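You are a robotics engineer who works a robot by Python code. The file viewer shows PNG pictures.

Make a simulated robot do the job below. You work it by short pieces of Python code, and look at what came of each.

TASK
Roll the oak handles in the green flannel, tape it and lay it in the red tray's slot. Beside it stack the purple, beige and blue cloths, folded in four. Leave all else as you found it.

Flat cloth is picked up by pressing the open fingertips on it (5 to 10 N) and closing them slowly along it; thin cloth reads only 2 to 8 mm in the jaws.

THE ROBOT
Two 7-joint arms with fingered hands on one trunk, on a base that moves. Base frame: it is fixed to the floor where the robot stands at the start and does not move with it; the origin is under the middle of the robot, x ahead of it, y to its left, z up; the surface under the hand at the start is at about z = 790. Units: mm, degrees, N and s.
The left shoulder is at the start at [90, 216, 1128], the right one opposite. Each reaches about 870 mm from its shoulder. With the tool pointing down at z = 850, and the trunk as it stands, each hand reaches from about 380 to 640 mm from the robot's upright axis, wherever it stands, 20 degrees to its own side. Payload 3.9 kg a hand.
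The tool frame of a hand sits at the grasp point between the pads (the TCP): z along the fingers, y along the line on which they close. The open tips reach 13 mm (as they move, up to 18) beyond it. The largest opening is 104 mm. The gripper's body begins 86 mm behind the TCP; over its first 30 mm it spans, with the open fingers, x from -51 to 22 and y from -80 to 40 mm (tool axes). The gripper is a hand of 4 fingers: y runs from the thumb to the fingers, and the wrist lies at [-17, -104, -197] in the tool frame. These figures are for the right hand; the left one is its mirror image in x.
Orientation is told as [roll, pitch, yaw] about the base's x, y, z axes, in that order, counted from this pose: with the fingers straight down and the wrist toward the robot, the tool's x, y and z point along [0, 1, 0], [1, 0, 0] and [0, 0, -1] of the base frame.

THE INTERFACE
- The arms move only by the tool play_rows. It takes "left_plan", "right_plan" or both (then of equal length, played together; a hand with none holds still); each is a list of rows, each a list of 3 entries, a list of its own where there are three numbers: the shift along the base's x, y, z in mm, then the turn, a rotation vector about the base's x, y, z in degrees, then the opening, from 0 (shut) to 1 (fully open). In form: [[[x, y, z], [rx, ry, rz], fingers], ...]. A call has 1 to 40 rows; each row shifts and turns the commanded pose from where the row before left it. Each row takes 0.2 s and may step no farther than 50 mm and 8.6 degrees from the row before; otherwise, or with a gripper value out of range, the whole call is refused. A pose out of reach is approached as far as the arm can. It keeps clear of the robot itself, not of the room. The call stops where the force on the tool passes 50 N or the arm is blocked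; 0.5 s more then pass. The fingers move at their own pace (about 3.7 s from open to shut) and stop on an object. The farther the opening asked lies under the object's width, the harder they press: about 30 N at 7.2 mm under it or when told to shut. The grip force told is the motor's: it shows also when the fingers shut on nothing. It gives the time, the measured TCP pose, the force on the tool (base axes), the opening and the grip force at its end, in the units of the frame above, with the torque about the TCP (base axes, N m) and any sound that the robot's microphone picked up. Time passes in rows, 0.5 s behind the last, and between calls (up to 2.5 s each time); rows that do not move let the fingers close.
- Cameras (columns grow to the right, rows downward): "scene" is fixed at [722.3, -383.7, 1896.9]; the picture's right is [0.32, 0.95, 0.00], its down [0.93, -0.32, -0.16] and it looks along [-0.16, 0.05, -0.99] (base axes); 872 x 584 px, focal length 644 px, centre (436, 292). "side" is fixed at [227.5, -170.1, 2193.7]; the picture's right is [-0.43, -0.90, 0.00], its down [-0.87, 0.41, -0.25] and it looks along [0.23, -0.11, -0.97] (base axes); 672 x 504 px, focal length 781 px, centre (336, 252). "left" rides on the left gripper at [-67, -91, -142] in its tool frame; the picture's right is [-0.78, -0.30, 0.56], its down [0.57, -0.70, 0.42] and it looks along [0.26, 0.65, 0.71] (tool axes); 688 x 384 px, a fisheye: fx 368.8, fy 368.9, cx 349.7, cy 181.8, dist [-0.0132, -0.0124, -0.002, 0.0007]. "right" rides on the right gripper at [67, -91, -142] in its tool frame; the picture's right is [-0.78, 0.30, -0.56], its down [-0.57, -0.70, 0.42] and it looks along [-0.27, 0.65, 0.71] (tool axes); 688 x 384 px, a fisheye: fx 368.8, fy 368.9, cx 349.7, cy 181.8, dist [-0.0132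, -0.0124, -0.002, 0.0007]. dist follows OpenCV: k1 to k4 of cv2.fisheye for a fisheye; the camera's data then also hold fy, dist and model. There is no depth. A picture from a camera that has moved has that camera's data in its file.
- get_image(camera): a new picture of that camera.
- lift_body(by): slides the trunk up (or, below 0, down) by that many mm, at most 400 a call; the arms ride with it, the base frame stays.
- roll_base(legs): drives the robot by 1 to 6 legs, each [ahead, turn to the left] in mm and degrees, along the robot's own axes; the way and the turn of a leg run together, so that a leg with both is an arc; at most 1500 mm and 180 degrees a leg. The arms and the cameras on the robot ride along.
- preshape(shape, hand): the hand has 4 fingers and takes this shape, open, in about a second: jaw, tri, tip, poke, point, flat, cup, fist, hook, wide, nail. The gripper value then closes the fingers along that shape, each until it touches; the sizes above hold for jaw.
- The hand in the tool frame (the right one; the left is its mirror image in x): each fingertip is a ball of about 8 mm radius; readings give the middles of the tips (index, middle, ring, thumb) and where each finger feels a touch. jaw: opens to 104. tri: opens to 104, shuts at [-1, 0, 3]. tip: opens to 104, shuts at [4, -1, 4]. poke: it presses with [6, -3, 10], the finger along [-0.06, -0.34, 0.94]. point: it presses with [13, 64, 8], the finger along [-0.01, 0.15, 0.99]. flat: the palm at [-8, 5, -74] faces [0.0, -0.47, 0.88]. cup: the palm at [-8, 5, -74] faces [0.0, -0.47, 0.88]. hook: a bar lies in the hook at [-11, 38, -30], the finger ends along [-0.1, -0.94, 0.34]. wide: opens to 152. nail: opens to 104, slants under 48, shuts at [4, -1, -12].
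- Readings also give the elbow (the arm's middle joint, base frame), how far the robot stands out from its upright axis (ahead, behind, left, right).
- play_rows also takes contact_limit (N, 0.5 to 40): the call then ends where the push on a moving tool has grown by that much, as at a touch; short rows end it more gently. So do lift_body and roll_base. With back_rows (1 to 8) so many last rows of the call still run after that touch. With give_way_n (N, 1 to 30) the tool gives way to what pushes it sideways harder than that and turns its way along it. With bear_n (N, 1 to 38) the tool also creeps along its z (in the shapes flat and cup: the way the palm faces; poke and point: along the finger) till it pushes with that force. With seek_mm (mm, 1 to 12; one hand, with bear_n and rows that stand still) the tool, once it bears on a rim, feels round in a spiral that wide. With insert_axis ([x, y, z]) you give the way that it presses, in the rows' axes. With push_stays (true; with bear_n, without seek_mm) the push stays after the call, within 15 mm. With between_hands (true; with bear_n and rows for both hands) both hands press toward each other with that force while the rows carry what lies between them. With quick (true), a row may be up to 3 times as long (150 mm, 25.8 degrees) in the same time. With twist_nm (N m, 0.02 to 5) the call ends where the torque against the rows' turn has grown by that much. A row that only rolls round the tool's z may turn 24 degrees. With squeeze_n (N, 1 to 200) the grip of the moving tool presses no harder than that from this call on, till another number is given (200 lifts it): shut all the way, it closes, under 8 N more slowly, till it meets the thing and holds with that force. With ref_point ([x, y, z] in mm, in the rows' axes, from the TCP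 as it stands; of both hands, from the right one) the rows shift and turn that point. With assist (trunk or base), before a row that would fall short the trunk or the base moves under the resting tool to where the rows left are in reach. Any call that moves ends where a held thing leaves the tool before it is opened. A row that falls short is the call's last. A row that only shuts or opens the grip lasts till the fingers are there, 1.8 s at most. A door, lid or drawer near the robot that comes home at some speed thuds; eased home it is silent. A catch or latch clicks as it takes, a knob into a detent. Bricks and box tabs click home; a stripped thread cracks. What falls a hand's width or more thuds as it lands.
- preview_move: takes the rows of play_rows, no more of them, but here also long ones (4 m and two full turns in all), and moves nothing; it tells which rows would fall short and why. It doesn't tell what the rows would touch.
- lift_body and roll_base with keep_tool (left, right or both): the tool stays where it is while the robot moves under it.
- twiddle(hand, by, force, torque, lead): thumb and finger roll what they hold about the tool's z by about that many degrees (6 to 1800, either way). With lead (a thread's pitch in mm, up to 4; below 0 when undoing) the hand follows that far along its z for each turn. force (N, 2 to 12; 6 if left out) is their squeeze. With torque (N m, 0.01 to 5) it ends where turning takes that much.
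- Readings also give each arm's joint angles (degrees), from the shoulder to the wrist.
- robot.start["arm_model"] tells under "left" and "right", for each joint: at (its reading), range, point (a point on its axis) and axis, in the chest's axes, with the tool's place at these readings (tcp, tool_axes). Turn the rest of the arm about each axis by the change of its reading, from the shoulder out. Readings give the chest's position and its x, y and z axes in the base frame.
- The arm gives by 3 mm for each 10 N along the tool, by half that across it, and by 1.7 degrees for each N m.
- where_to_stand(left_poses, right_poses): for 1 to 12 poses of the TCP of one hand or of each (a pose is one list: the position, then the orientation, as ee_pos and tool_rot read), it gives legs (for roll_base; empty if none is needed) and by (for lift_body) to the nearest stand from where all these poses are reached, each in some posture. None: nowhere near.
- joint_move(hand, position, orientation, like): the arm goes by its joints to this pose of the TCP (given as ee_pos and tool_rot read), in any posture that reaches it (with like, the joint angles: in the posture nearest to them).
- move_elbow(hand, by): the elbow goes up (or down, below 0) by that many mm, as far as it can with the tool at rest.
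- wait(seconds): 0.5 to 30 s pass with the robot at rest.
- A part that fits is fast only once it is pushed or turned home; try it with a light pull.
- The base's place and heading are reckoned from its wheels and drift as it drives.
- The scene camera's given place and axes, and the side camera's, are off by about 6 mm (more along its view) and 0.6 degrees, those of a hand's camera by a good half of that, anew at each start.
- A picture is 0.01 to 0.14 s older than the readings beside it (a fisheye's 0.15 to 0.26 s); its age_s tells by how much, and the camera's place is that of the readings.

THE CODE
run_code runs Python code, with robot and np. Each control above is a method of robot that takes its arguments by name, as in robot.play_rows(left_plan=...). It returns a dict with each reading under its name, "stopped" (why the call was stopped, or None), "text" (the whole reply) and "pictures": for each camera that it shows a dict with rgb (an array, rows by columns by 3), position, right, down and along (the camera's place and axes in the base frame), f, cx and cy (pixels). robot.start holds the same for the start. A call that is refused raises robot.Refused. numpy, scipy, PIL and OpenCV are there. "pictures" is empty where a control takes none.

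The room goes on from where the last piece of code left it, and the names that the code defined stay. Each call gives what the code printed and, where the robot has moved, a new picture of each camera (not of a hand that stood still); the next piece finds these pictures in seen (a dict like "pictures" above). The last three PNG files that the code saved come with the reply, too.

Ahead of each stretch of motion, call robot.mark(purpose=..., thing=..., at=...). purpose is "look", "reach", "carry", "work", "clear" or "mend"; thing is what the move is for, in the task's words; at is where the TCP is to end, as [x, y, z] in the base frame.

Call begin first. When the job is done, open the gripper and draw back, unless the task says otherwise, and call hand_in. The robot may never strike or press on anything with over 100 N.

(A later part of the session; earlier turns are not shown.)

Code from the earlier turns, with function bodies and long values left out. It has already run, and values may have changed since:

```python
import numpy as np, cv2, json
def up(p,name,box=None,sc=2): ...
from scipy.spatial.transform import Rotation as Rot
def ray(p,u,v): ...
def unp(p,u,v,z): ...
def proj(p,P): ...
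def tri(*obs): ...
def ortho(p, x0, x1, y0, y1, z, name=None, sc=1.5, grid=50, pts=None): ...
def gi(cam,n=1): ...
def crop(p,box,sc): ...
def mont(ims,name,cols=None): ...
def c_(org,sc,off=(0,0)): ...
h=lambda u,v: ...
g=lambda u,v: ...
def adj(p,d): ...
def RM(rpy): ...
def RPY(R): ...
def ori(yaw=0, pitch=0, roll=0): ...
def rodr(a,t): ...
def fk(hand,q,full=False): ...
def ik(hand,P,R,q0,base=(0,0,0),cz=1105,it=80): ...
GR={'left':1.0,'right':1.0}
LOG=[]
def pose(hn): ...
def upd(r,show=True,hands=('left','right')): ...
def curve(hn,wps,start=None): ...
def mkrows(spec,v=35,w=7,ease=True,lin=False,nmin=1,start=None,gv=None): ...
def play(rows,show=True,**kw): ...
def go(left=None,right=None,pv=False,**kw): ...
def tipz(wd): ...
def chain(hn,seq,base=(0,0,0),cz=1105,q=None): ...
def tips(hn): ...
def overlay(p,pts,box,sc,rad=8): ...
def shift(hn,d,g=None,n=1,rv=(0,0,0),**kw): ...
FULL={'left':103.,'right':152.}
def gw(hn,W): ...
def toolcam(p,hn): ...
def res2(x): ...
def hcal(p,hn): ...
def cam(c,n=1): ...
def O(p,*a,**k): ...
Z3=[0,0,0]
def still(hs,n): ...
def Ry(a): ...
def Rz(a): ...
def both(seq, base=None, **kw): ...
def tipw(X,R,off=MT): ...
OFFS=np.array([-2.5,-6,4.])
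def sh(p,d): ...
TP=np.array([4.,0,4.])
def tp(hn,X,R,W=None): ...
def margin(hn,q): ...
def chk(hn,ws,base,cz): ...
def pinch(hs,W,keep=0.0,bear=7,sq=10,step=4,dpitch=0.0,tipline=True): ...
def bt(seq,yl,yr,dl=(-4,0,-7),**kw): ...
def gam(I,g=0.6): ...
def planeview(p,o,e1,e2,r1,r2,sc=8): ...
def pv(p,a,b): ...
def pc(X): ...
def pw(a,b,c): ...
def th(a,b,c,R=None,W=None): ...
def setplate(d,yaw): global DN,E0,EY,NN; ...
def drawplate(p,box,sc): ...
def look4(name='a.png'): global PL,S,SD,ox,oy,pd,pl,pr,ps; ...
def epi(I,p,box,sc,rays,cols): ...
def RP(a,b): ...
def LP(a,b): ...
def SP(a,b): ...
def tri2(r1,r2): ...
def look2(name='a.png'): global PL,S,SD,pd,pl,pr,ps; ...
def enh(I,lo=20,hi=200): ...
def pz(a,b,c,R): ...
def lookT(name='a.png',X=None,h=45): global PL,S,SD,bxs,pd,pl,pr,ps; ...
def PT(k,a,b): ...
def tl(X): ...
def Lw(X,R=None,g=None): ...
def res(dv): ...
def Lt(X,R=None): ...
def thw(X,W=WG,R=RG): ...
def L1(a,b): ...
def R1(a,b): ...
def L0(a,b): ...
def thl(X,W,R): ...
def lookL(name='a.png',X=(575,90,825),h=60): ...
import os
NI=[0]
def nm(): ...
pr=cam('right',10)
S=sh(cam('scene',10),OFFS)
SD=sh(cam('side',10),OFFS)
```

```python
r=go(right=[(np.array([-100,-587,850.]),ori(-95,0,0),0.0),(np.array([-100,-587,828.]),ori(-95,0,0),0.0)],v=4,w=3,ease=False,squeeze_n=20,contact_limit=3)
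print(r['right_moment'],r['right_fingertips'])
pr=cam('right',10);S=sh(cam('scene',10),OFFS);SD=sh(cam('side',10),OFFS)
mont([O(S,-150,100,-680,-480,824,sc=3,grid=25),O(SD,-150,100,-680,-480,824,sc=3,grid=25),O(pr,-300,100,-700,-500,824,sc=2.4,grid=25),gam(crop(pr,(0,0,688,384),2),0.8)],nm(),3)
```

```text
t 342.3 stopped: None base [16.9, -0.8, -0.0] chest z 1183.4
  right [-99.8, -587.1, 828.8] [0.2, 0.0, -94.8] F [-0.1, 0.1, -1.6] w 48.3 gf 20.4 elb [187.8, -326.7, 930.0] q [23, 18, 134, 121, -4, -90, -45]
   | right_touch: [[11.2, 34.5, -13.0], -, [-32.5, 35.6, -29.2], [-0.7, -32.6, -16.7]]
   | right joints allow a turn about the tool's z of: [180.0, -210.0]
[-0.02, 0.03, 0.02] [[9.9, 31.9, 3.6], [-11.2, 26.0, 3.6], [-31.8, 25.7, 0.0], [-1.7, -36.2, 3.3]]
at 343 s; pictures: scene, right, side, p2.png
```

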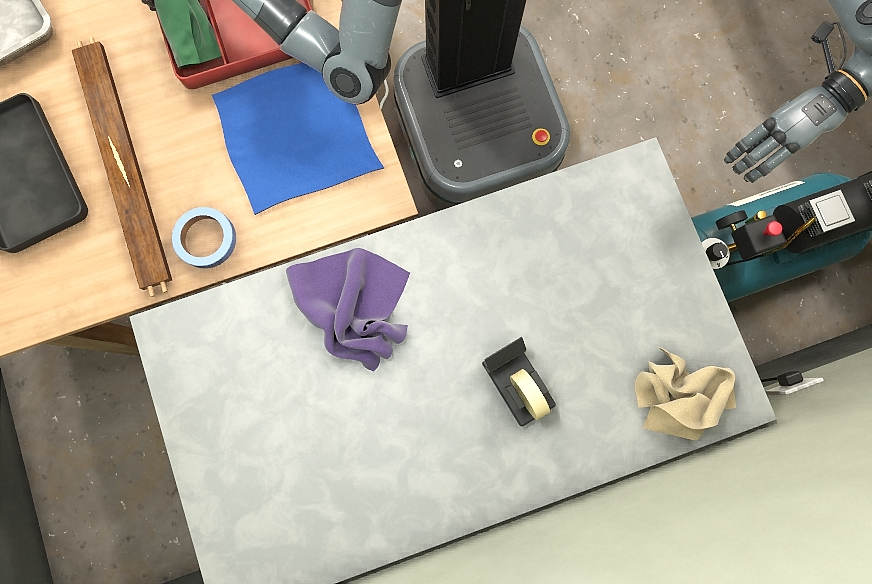

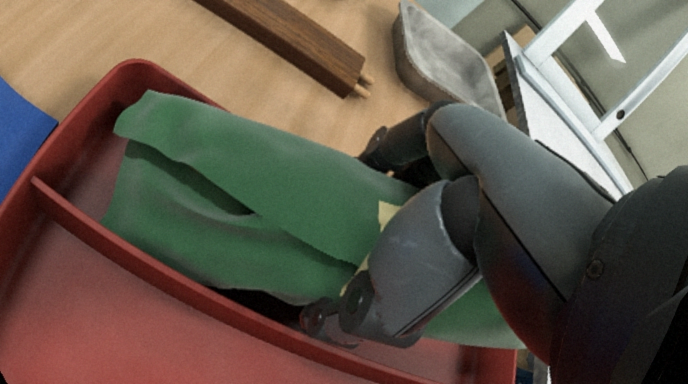

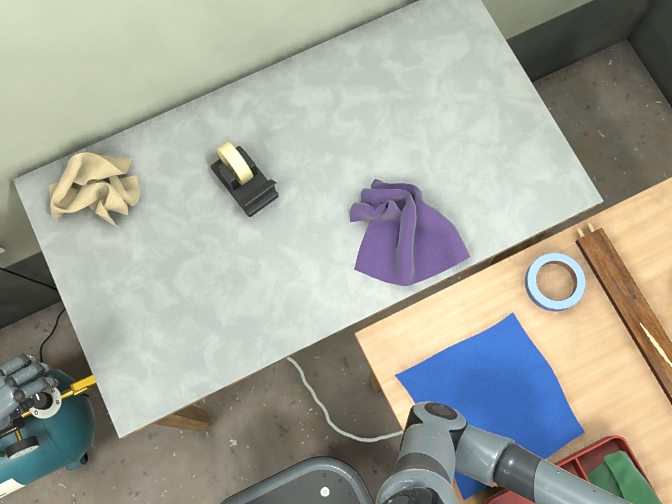

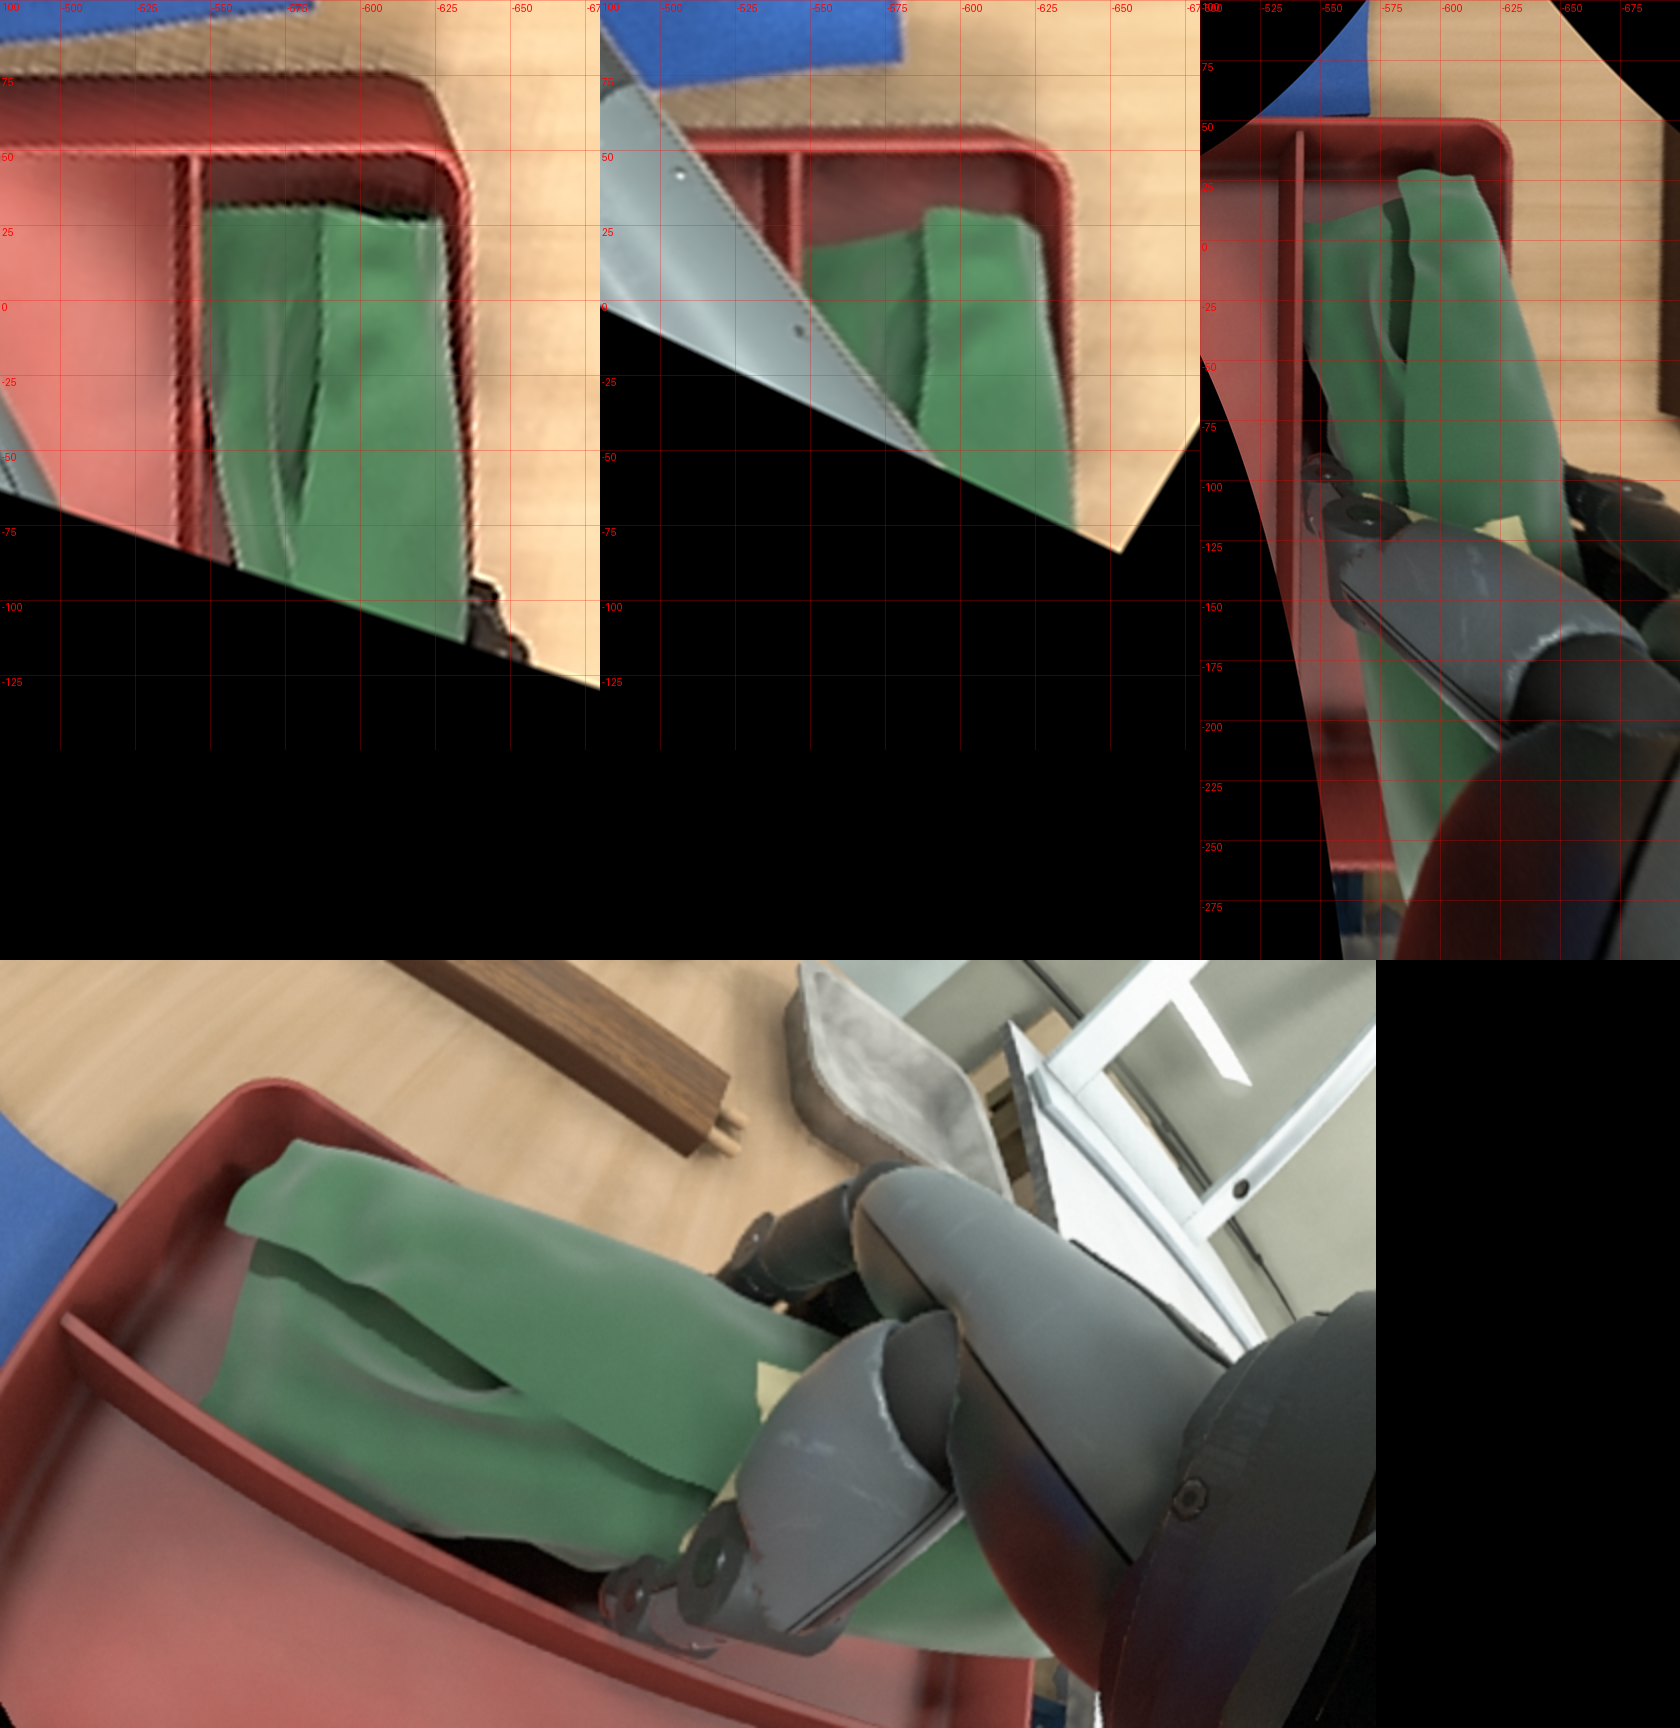

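```python
robot.mark(purpose="clear",thing="taped roll in the slot",at=[-100,-587,839])
rows=[[[0,0,4],Z3,0.0],[[0,0,4],Z3,gw('right',48)],[[0,0,2],Z3,gw('right',52)]]
for W in (55,58,61,64,67,70,73,76,80,84): rows.append([Z3,Z3,gw('right',W)])
r=play({'right_plan':rows})
print(r['right_moment'],r['right_fingertips'])
pr=cam('right',10);S=sh(cam('scene',10),OFFS);SD=sh(cam('side',10),OFFS)
mont([O(S,-150,100,-680,-480,824,sc=3,grid=25),O(SD,-150,100,-680,-480,824,sc=3,grid=25),O(pr,-300,100,-700,-500,824,sc=2.4,grid=25),gam(crop(pr,(0,0,688,384),2),0.8)],nm(),3)
```

```text
t 346.4 stopped: None base [16.9, -0.8, -0.0] chest z 1183.4
  right [-100.3, -587.3, 838.4] [0.3, 0.0, -94.8] F [-0.1, -0.1, -0.3] w 84.9 gf 0.1 elb [185.9, -330.9, 931.1] q [22, 18, 133, 122, -4, -91, -44]
   | left_mean force: [-0.11, 0.1, -0.23]
   | right_mean force: [-0.05, -0.08, -0.66]
   | right joints allow a turn about the tool's z of: [180.0, -190.0]
[-0.02, -0.01, 0.01] [[10.9, 50.5, 3.9], [-11.4, 49.1, 4.2], [-33.8, 49.8, 1.1], [0.0, -51.2, 2.8]]
at 346 s; pictures: scene, right, side, p3.png
```

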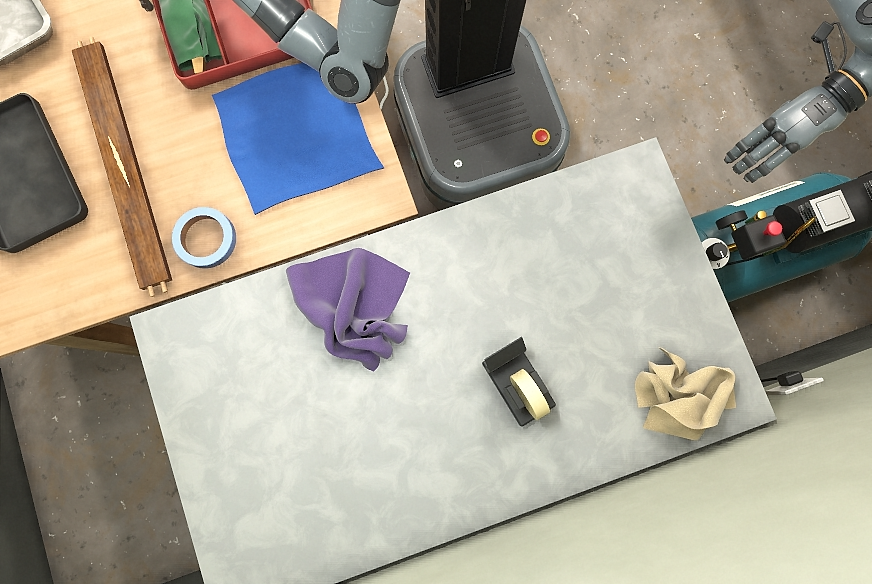

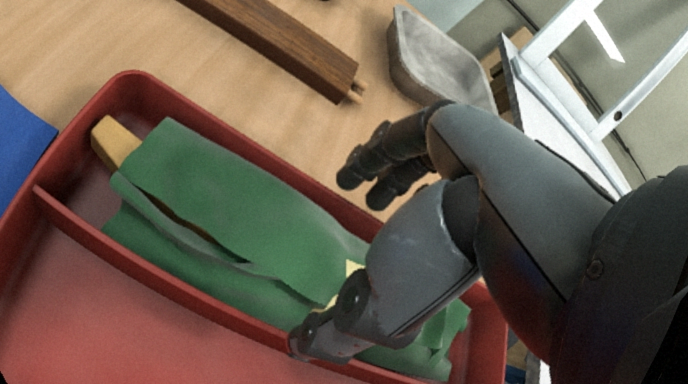

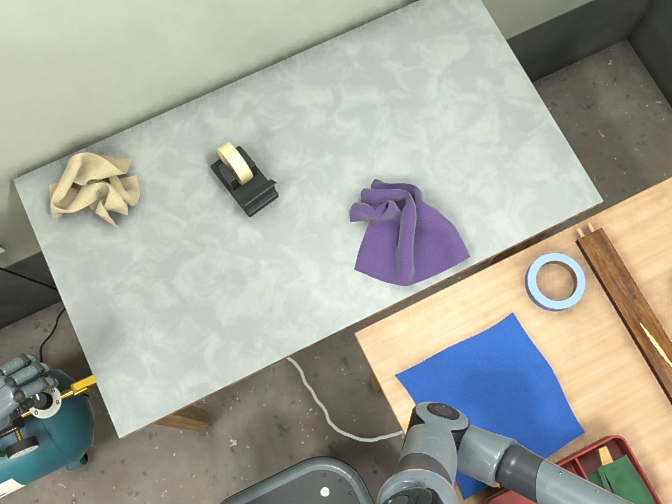

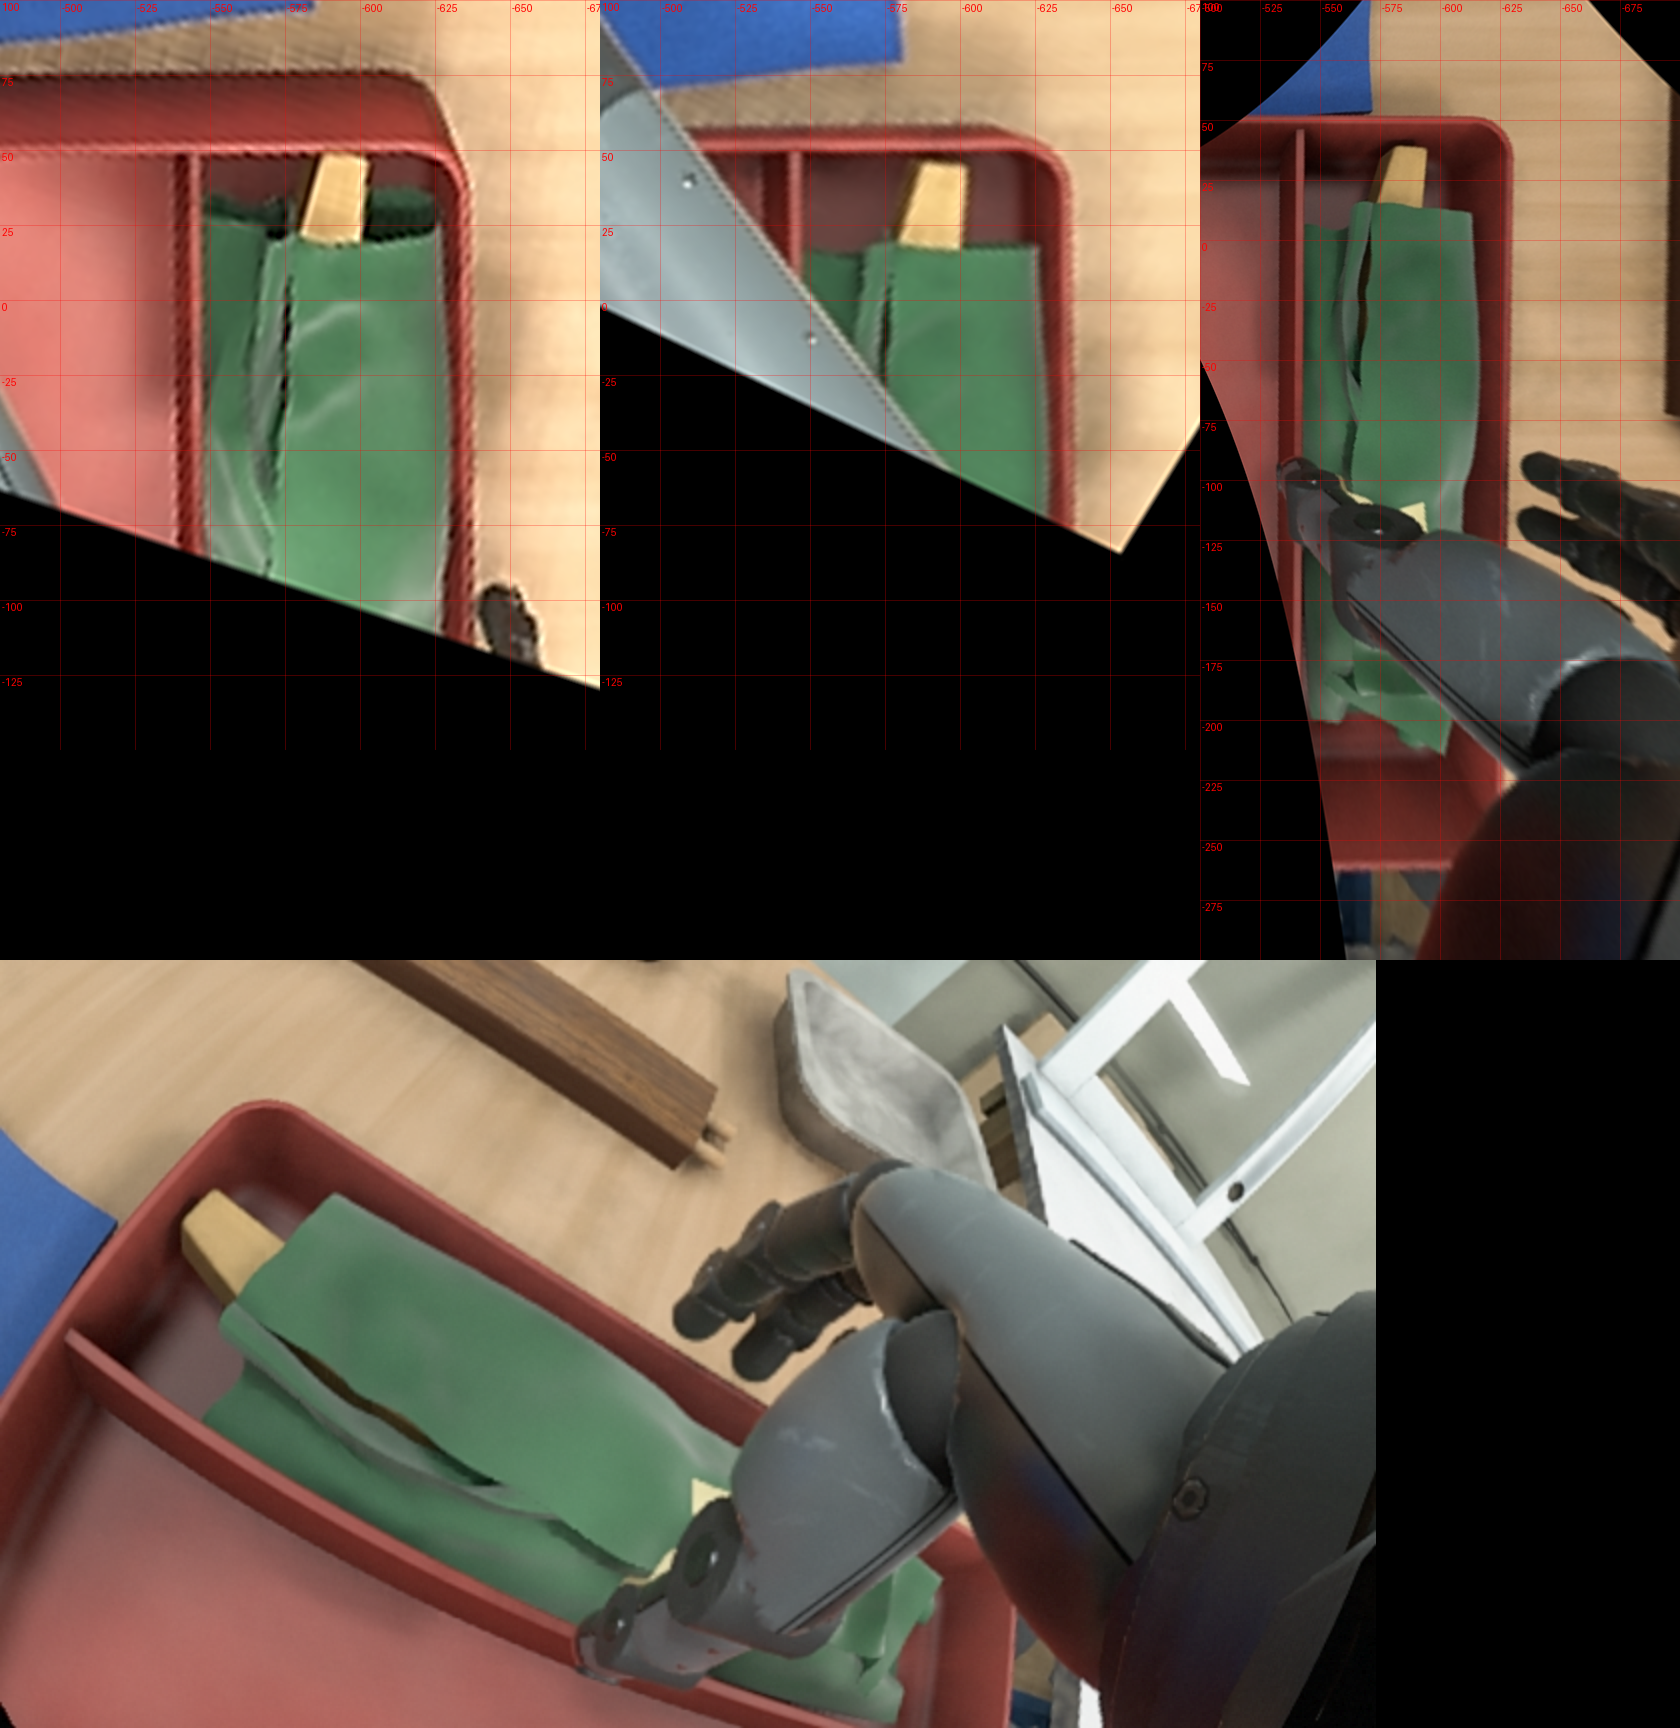

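```python
print(TP,FULL)
for L in LOG:
    for hn in ('left','right'):
        if L.get(hn+'_shape')=='tip' and hn=='right': print(L['time'],L[hn+'_grip_width'],L[hn+'_fingertips'])
# handle end corners (top face)
def U(p,x,y,z): return proj(p,np.array([x,y,z],float))
A=tri((S,*U(S,49,-587,824)),(SD,*U(SD,46,-587,824)));B=tri((S,*U(S,48,-603,824)),(SD,*U(SD,45,-603,824)))
print(A,B)
mont([gam(crop(pr,(60,80,200,220),6),0.7),gam(crop(S,(170,30,230,90),14),1.0)],nm(),2)
```

```text
[4. 0. 4.] {'left': 103.0, 'right': 103.0}
124.4 92.5 [[11.2, 56.8, 3.0], [-11.3, -2.5, -43.7], [-29.0, -6.9, -49.3], [-0.5, -59.4, 1.8]]
127.9 39.1 [[9.3, 27.8, 4.1], [-11.1, -2.9, -46.0], [-29.9, -6.7, -54.1], [0.1, -29.0, 2.4]]
131.9 0.0 [[7.8, 2.3, 3.5], [-11.1, -3.4, -50.5], [-30.3, -7.3, -58.7], [-2.5, -3.2, 2.9]]
134.0 0.0 [[6.7, 3.3, 5.0], [-11.1, -3.4, -50.5], [-30.4, -7.0, -57.6], [-2.6, -6.3, 2.9]]
138.9 0.0 [[6.9, 1.1, 2.7], [-10.4, -2.0, -57.4], [-29.2, -5.1, -63.6], [-4.0, -1.7, 1.8]]
140.8 0.0 [[7.2, 2.4, 4.3], [-11.0, -2.9, -50.9], [-29.8, -6.9, -58.9], [-2.1, -4.5, 0.6]]
143.3 0.0 [[7.0, -0.7, 3.1], [-11.1, -2.5, -56.8], [-30.8, -3.5, -63.9], [-5.2, -0.5, 2.4]]
144.4 0.0 [[6.7, 0.1, 3.2], [-10.6, -4.3, -48.3], [-30.3, -5.8, -57.3], [-4.8, -5.8, 1.9]]
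148.0 24.6 [[9.0, 21.4, 3.8], [-10.6, -4.1, -45.7], [-29.7, -6.7, -54.0], [0.0, -22.3, 3.7]]
149.3 24.6 [[9.0, 21.4, 3.8], [-10.6, -4.1, -45.7], [-29.7, -6.7, -54.0], [0.0, -22.3, 3.7]]
151.2 28.5 [[8.7, 20.3, 3.9], [-10.6, -4.1, -45.7], [-29.7, -6.7, -54.0], [-0.6, -22.8, 2.2]]
153.8 7.4 [[7.1, 3.5, 2.1], [-10.9, -2.8, -57.4], [-29.5, -4.7, -63.6], [-1.6, -5.4, 1.3]]
155.2 0.0 [[6.6, 5.0, 5.4], [-10.8, -3.7, -46.1], [-29.8, -7.1, -54.0], [-0.9, -6.4, 3.2]]
156.1 0.0 [[7.5, 4.0, 4.3], [-11.1, -3.7, -51.8], [-30.1, -5.4, -59.6], [-0.3, -6.4, 2.7]]
(array([  45.4, -588.4,  818.3]), [0.4, 0.4]) (array([  44.3, -604.4,  818.3]), [0.3, 0.3])
at 346 s; pictures: p4.png
```

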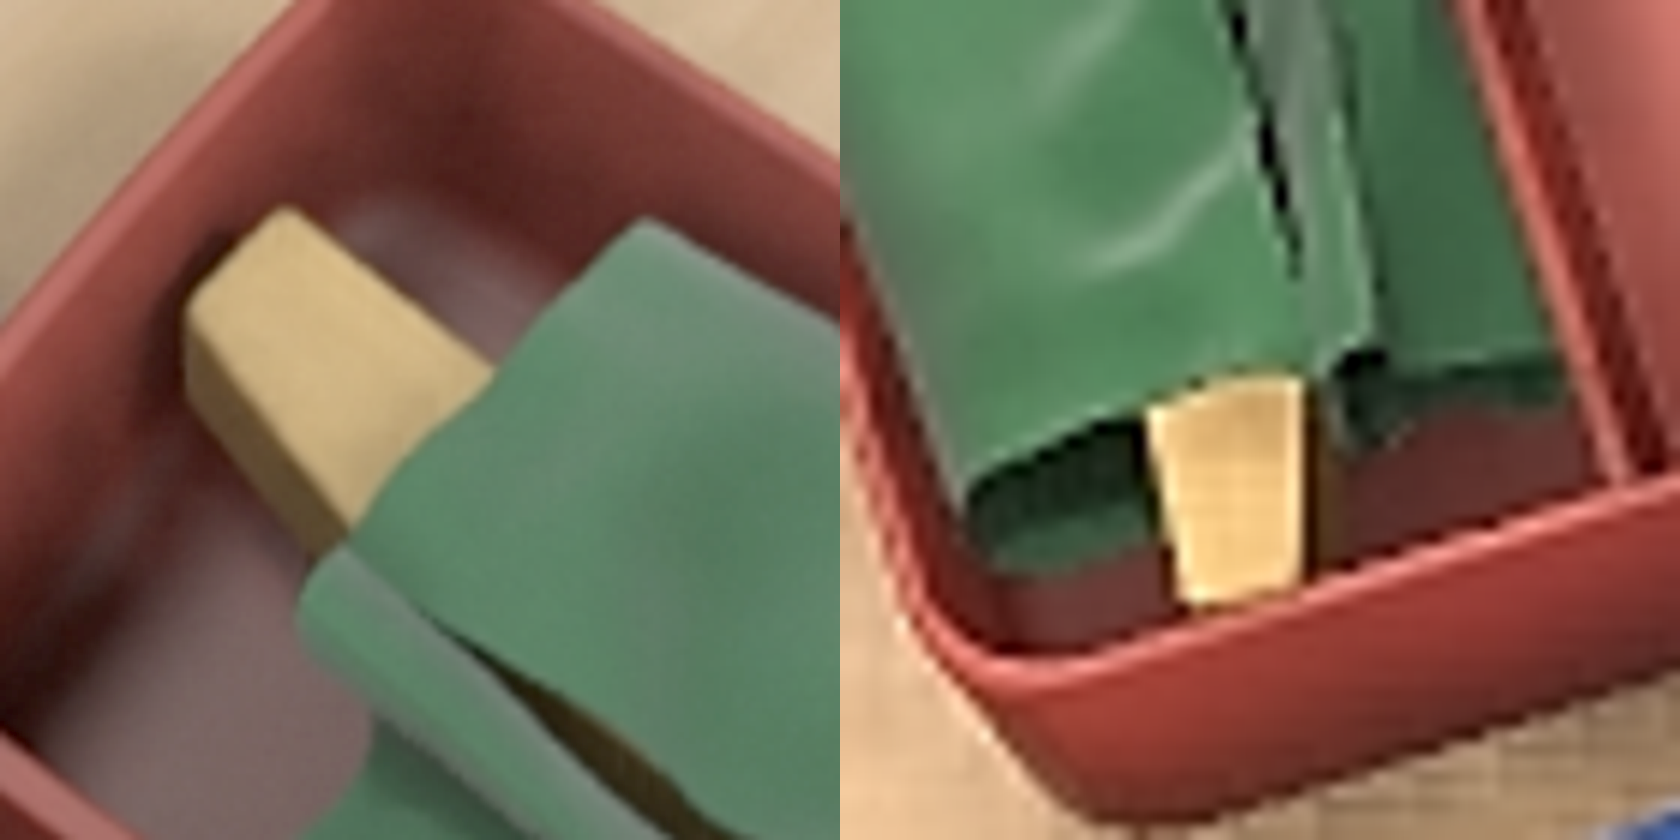

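```python
robot.mark(purpose="mend",thing="oak handle that slid out of the roll",at=[31,-589,815])
RH=ori(-103,0,0)
r=go(right=[(np.array([-90,-587,862.]),ori(-96,0,0),None),(np.array([10,-588,880.]),ori(-101,0,0),None)],v=30,w=5,squeeze_n=6)
r=robot.preshape(shape='tip',hand='right');GR['right']=1.0;upd(r,True,['right'])
rows=mkrows({'right':[tp('right',(34,-589.5,848),RH,28)]},v=8,w=3,gv=0.07);print(len(rows['right_plan']))
r=play(rows)
print(tips('right'))
pr=cam('right',10);S=sh(cam('scene',10),OFFS)
mont([O(pr,-60,80,-660,-520,818,sc=6,grid=10),gam(crop(pr,(180,60,500,380),2.6),0.7)],nm(),2)
```

```text
t 348.1 stopped: None base [16.9, -0.8, -0.0] chest z 1182.7
  right [10.1, -587.4, 880.2] [-0.4, -0.4, -100.8] F [0.0, -0.3, -0.3] w 85.1 gf 0.0 elb [282.1, -289.2, 970.9] q [42, 12, 119, 132, -26, -84, -34]
   | right joints allow a turn about the tool's z of: [210.0, -200.0]
t 349.0 stopped: None base [16.9, -0.8, -0.0] chest z 1182.6
  right [10.0, -587.4, 880.1] [-0.4, -0.4, -101.3] F [-0.2, 0.2, -0.2] w 96.1 gf 0.1 elb [282.1, -288.1, 971.0] q [42, 12, 119, 132, -26, -84, -33]
12
t 351.9 stopped: None base [16.9, -0.8, -0.0] chest z 1182.7
  right [30.1, -588.7, 852.0] [0.2, 0.2, -102.7] F [-0.1, -0.2, -0.1] w 31.5 gf 3.6 elb [309.9, -282.1, 995.9] q [49, 12, 123, 130, -29, -75, -35]
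   | right joints allow a turn about the tool's z of: [200.0, -60.0]
[[  34.10906464 -611.01115318  847.35781898]
 [  19.74092389 -583.45328902  897.57117034]
 [   1.5289778  -575.89290096  905.71522042]
 [  35.09463354 -566.13459883  848.78032519]]
at 352 s; pictures: scene, right, side, p5.png
```

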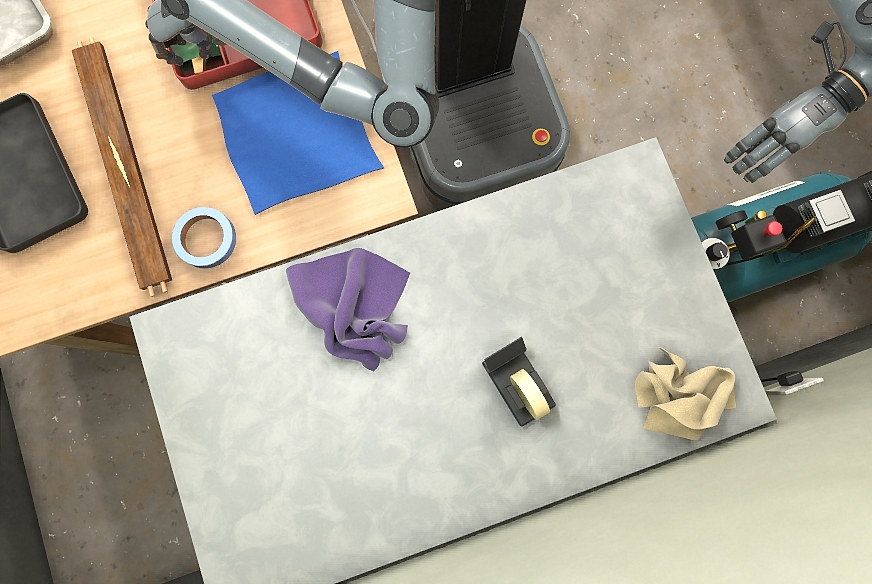

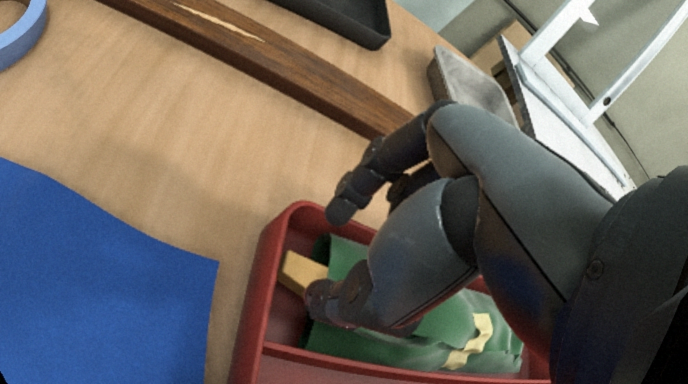

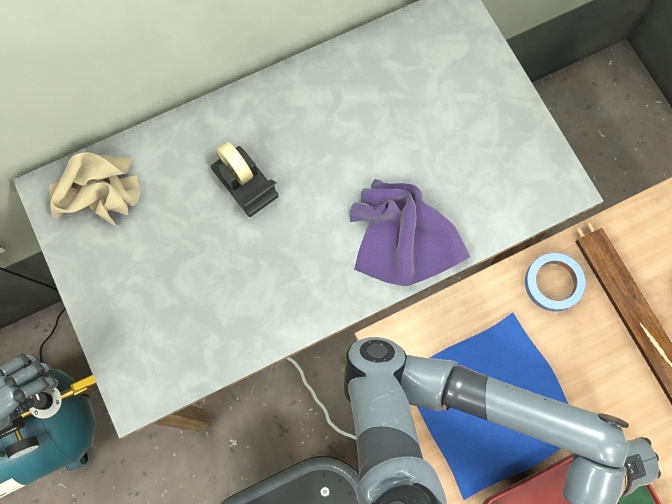

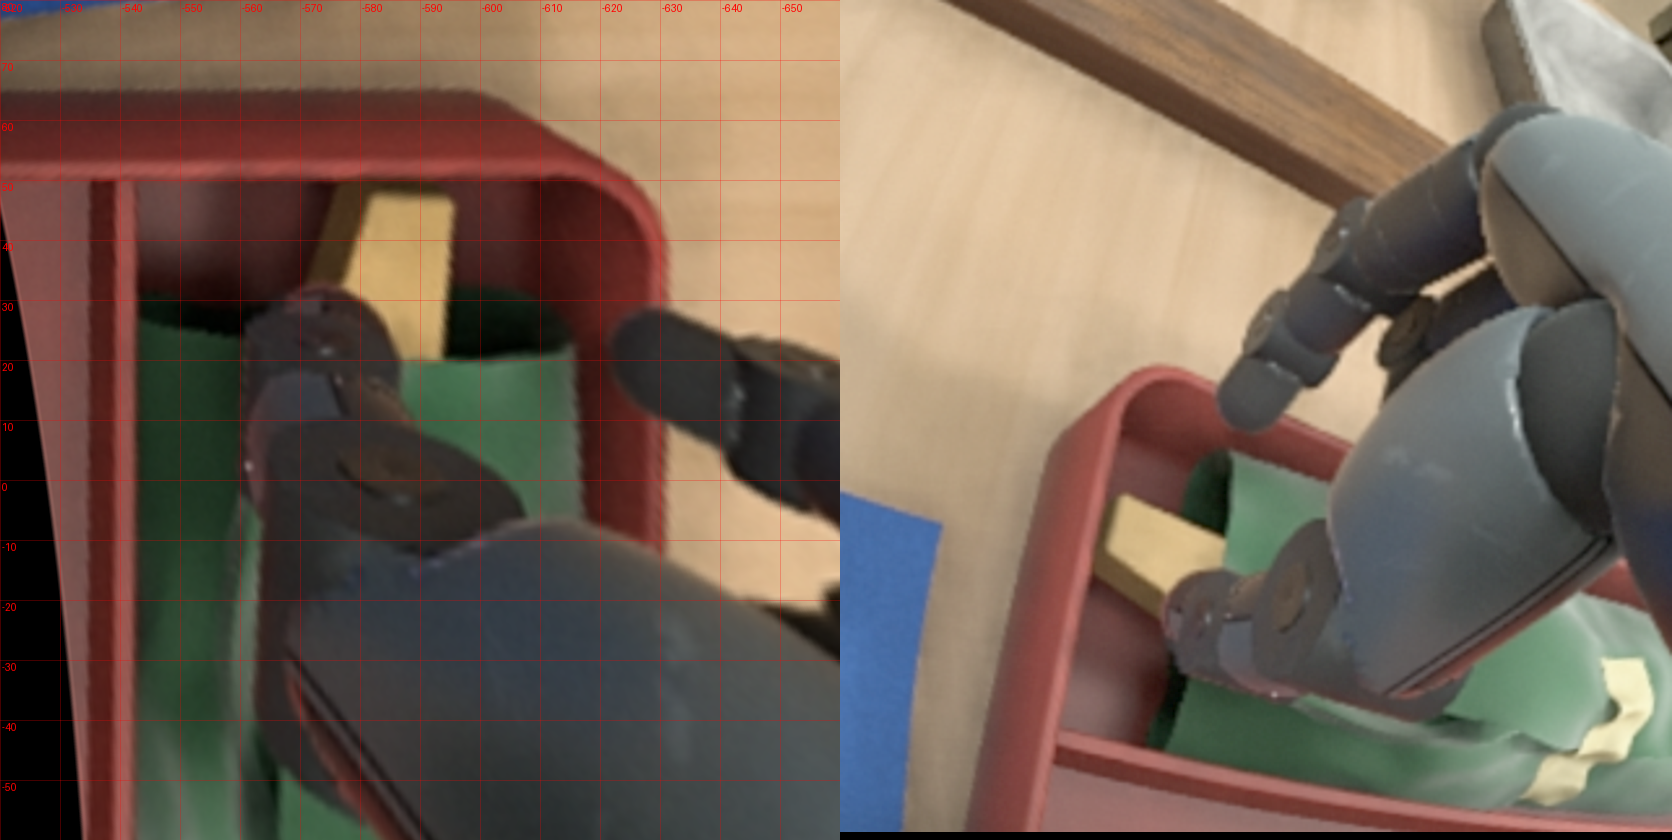

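```python
r=go(right=[tp('right',(35,-590.5,825),RH,24),tp('right',(35,-590.5,806),RH,24)],v=5,ease=False,contact_limit=3)
print(tips('right'))
if not r['stopped']:
    r=play({'right_plan':[[Z3,Z3,gw('right',14)]]+[[Z3,Z3,gw('right',6)]]*5},squeeze_n=6)
    print(tips('right'))
pr=cam('right',10);S=sh(cam('scene',10),OFFS)
mont([O(pr,-60,80,-660,-520,811,sc=6,grid=10),gam(crop(pr,(180,60,500,380),2.6),0.7)],nm(),2)
```

```text
t 354.2 stopped: None base [16.9, -0.8, -0.0] chest z 1183.7
  right [31.7, -589.5, 809.4] [0.0, 0.1, -103.1] F [-0.3, 0.0, -0.1] w 25.1 gf 0.1 elb [316.1, -279.0, 1003.0] q [51, 13, 129, 125, -26, -68, -38]
   | right joints allow a turn about the tool's z of: [200.0, -70.0]
[[  35.4564308  -609.97782883  805.66666986]
 [  22.16024574 -582.84436394  855.10760984]
 [   3.8969656  -575.73209938  862.1124861 ]
 [  36.27268029 -569.40887075  806.73595788]]
t 356.3 stopped: None base [16.9, -0.8, -0.0] chest z 1183.6
  right [31.6, -589.4, 809.4] [0.0, 0.1, -103.1] F [-0.2, -0.1, -0.2] w 15.6 gf 6.3 elb [316.1, -279.0, 1003.0] q [51, 13, 129, 125, -26, -68, -38]
   | left_mean force: [-0.05, 0.17, -0.13]
   | right_mean force: [-0.24, -0.17, -0.19]
   | right_touch: [[7.4, 7.5, 3.8], -, -, [-1.6, -8.6, 2.9]]
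   | right joints allow a turn about the tool's z of: [200.0, -70.0]
[[  36.67813917 -604.63933184  804.67609616]
 [  21.70248304 -583.39934481  866.00637151]
 [   4.02763488 -578.17050813  873.60827979]
 [  34.14687967 -574.48457936  806.82635842]]
at 356 s; pictures: scene, right, side, p6.png
```

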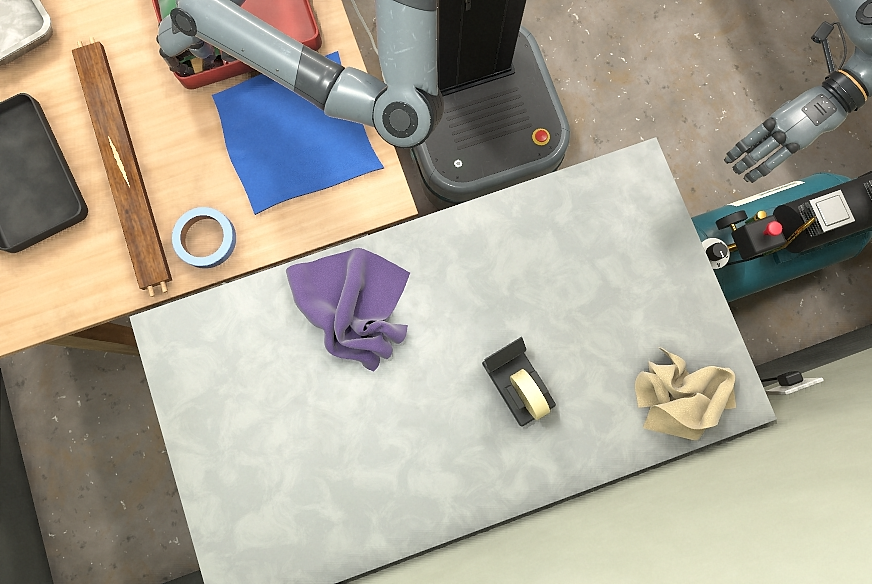

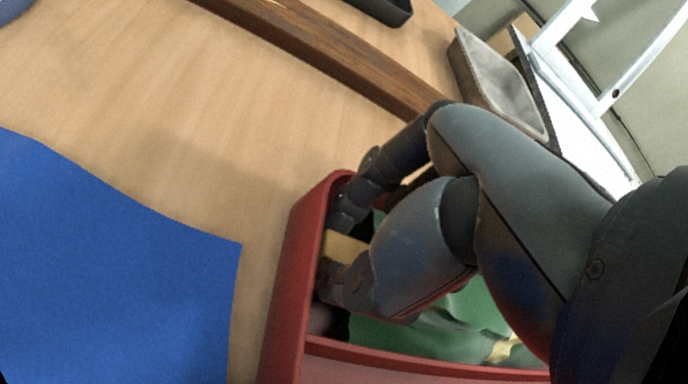

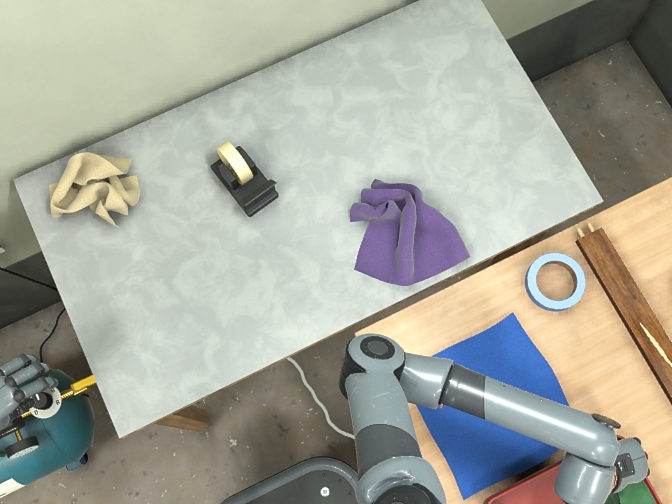

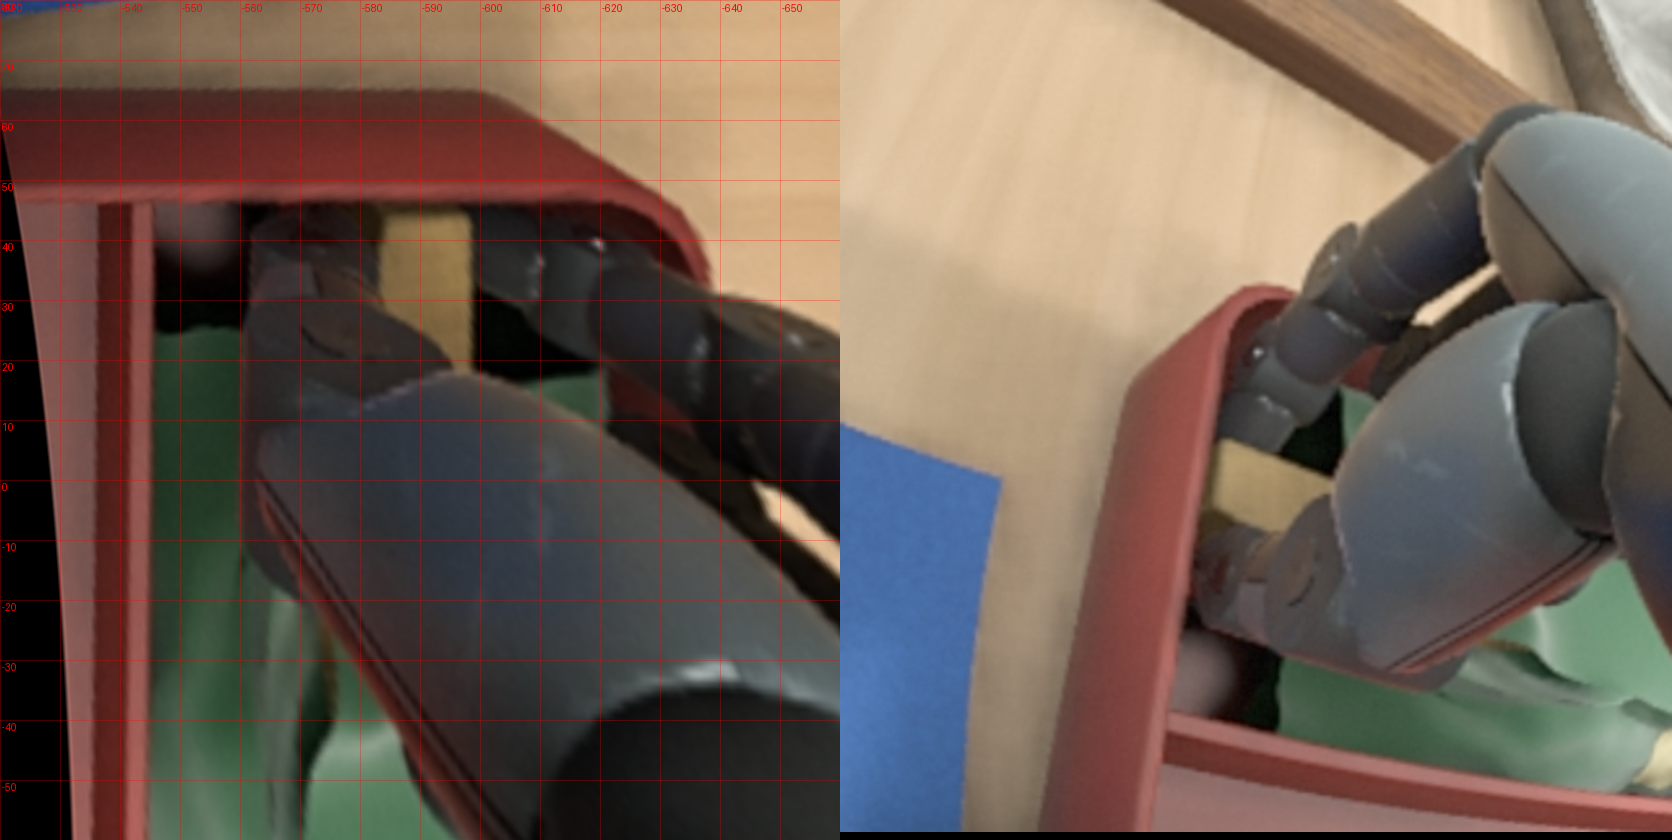

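```python
RH2=Rot.from_rotvec([0,12,0],degrees=True).as_matrix()@RH
w=tp('right',(16,-588,806),RH2)
r=go(right=[w],v=3,w=3,ease=False,contact_limit=4,squeeze_n=6)
print(tips('right'))
pr=cam('right',10);S=sh(cam('scene',10),OFFS)
mont([O(pr,-60,80,-660,-520,811,sc=6,grid=10),gam(crop(pr,(180,60,500,380),2.6),0.7)],nm(),2)
```

```text
t 358.3 stopped: None base [16.9, -0.8, -0.0] chest z 1183.0
  right [12.3, -587.5, 810.5] [-11.8, -2.8, -102.7] F [-0.5, -0.2, 0.0] w 15.6 gf 6.2 elb [327.8, -263.9, 1012.2] q [54, 10, 129, 124, -34, -55, -40]
   | right_touch: [[5.9, 7.8, 3.3], -, -, [0.7, -8.4, 3.3]]
   | right joints allow a turn about the tool's z of: [30.0, -80.0]
[[  16.15592576 -602.60800482  806.9362903 ]
 [  14.51881755 -581.32478351  867.90377644]
 [  -1.17369808 -576.1011369   879.03878741]
 [  14.21224978 -572.58895746  807.40417843]]
at 358 s; pictures: scene, right, side, p7.png
```

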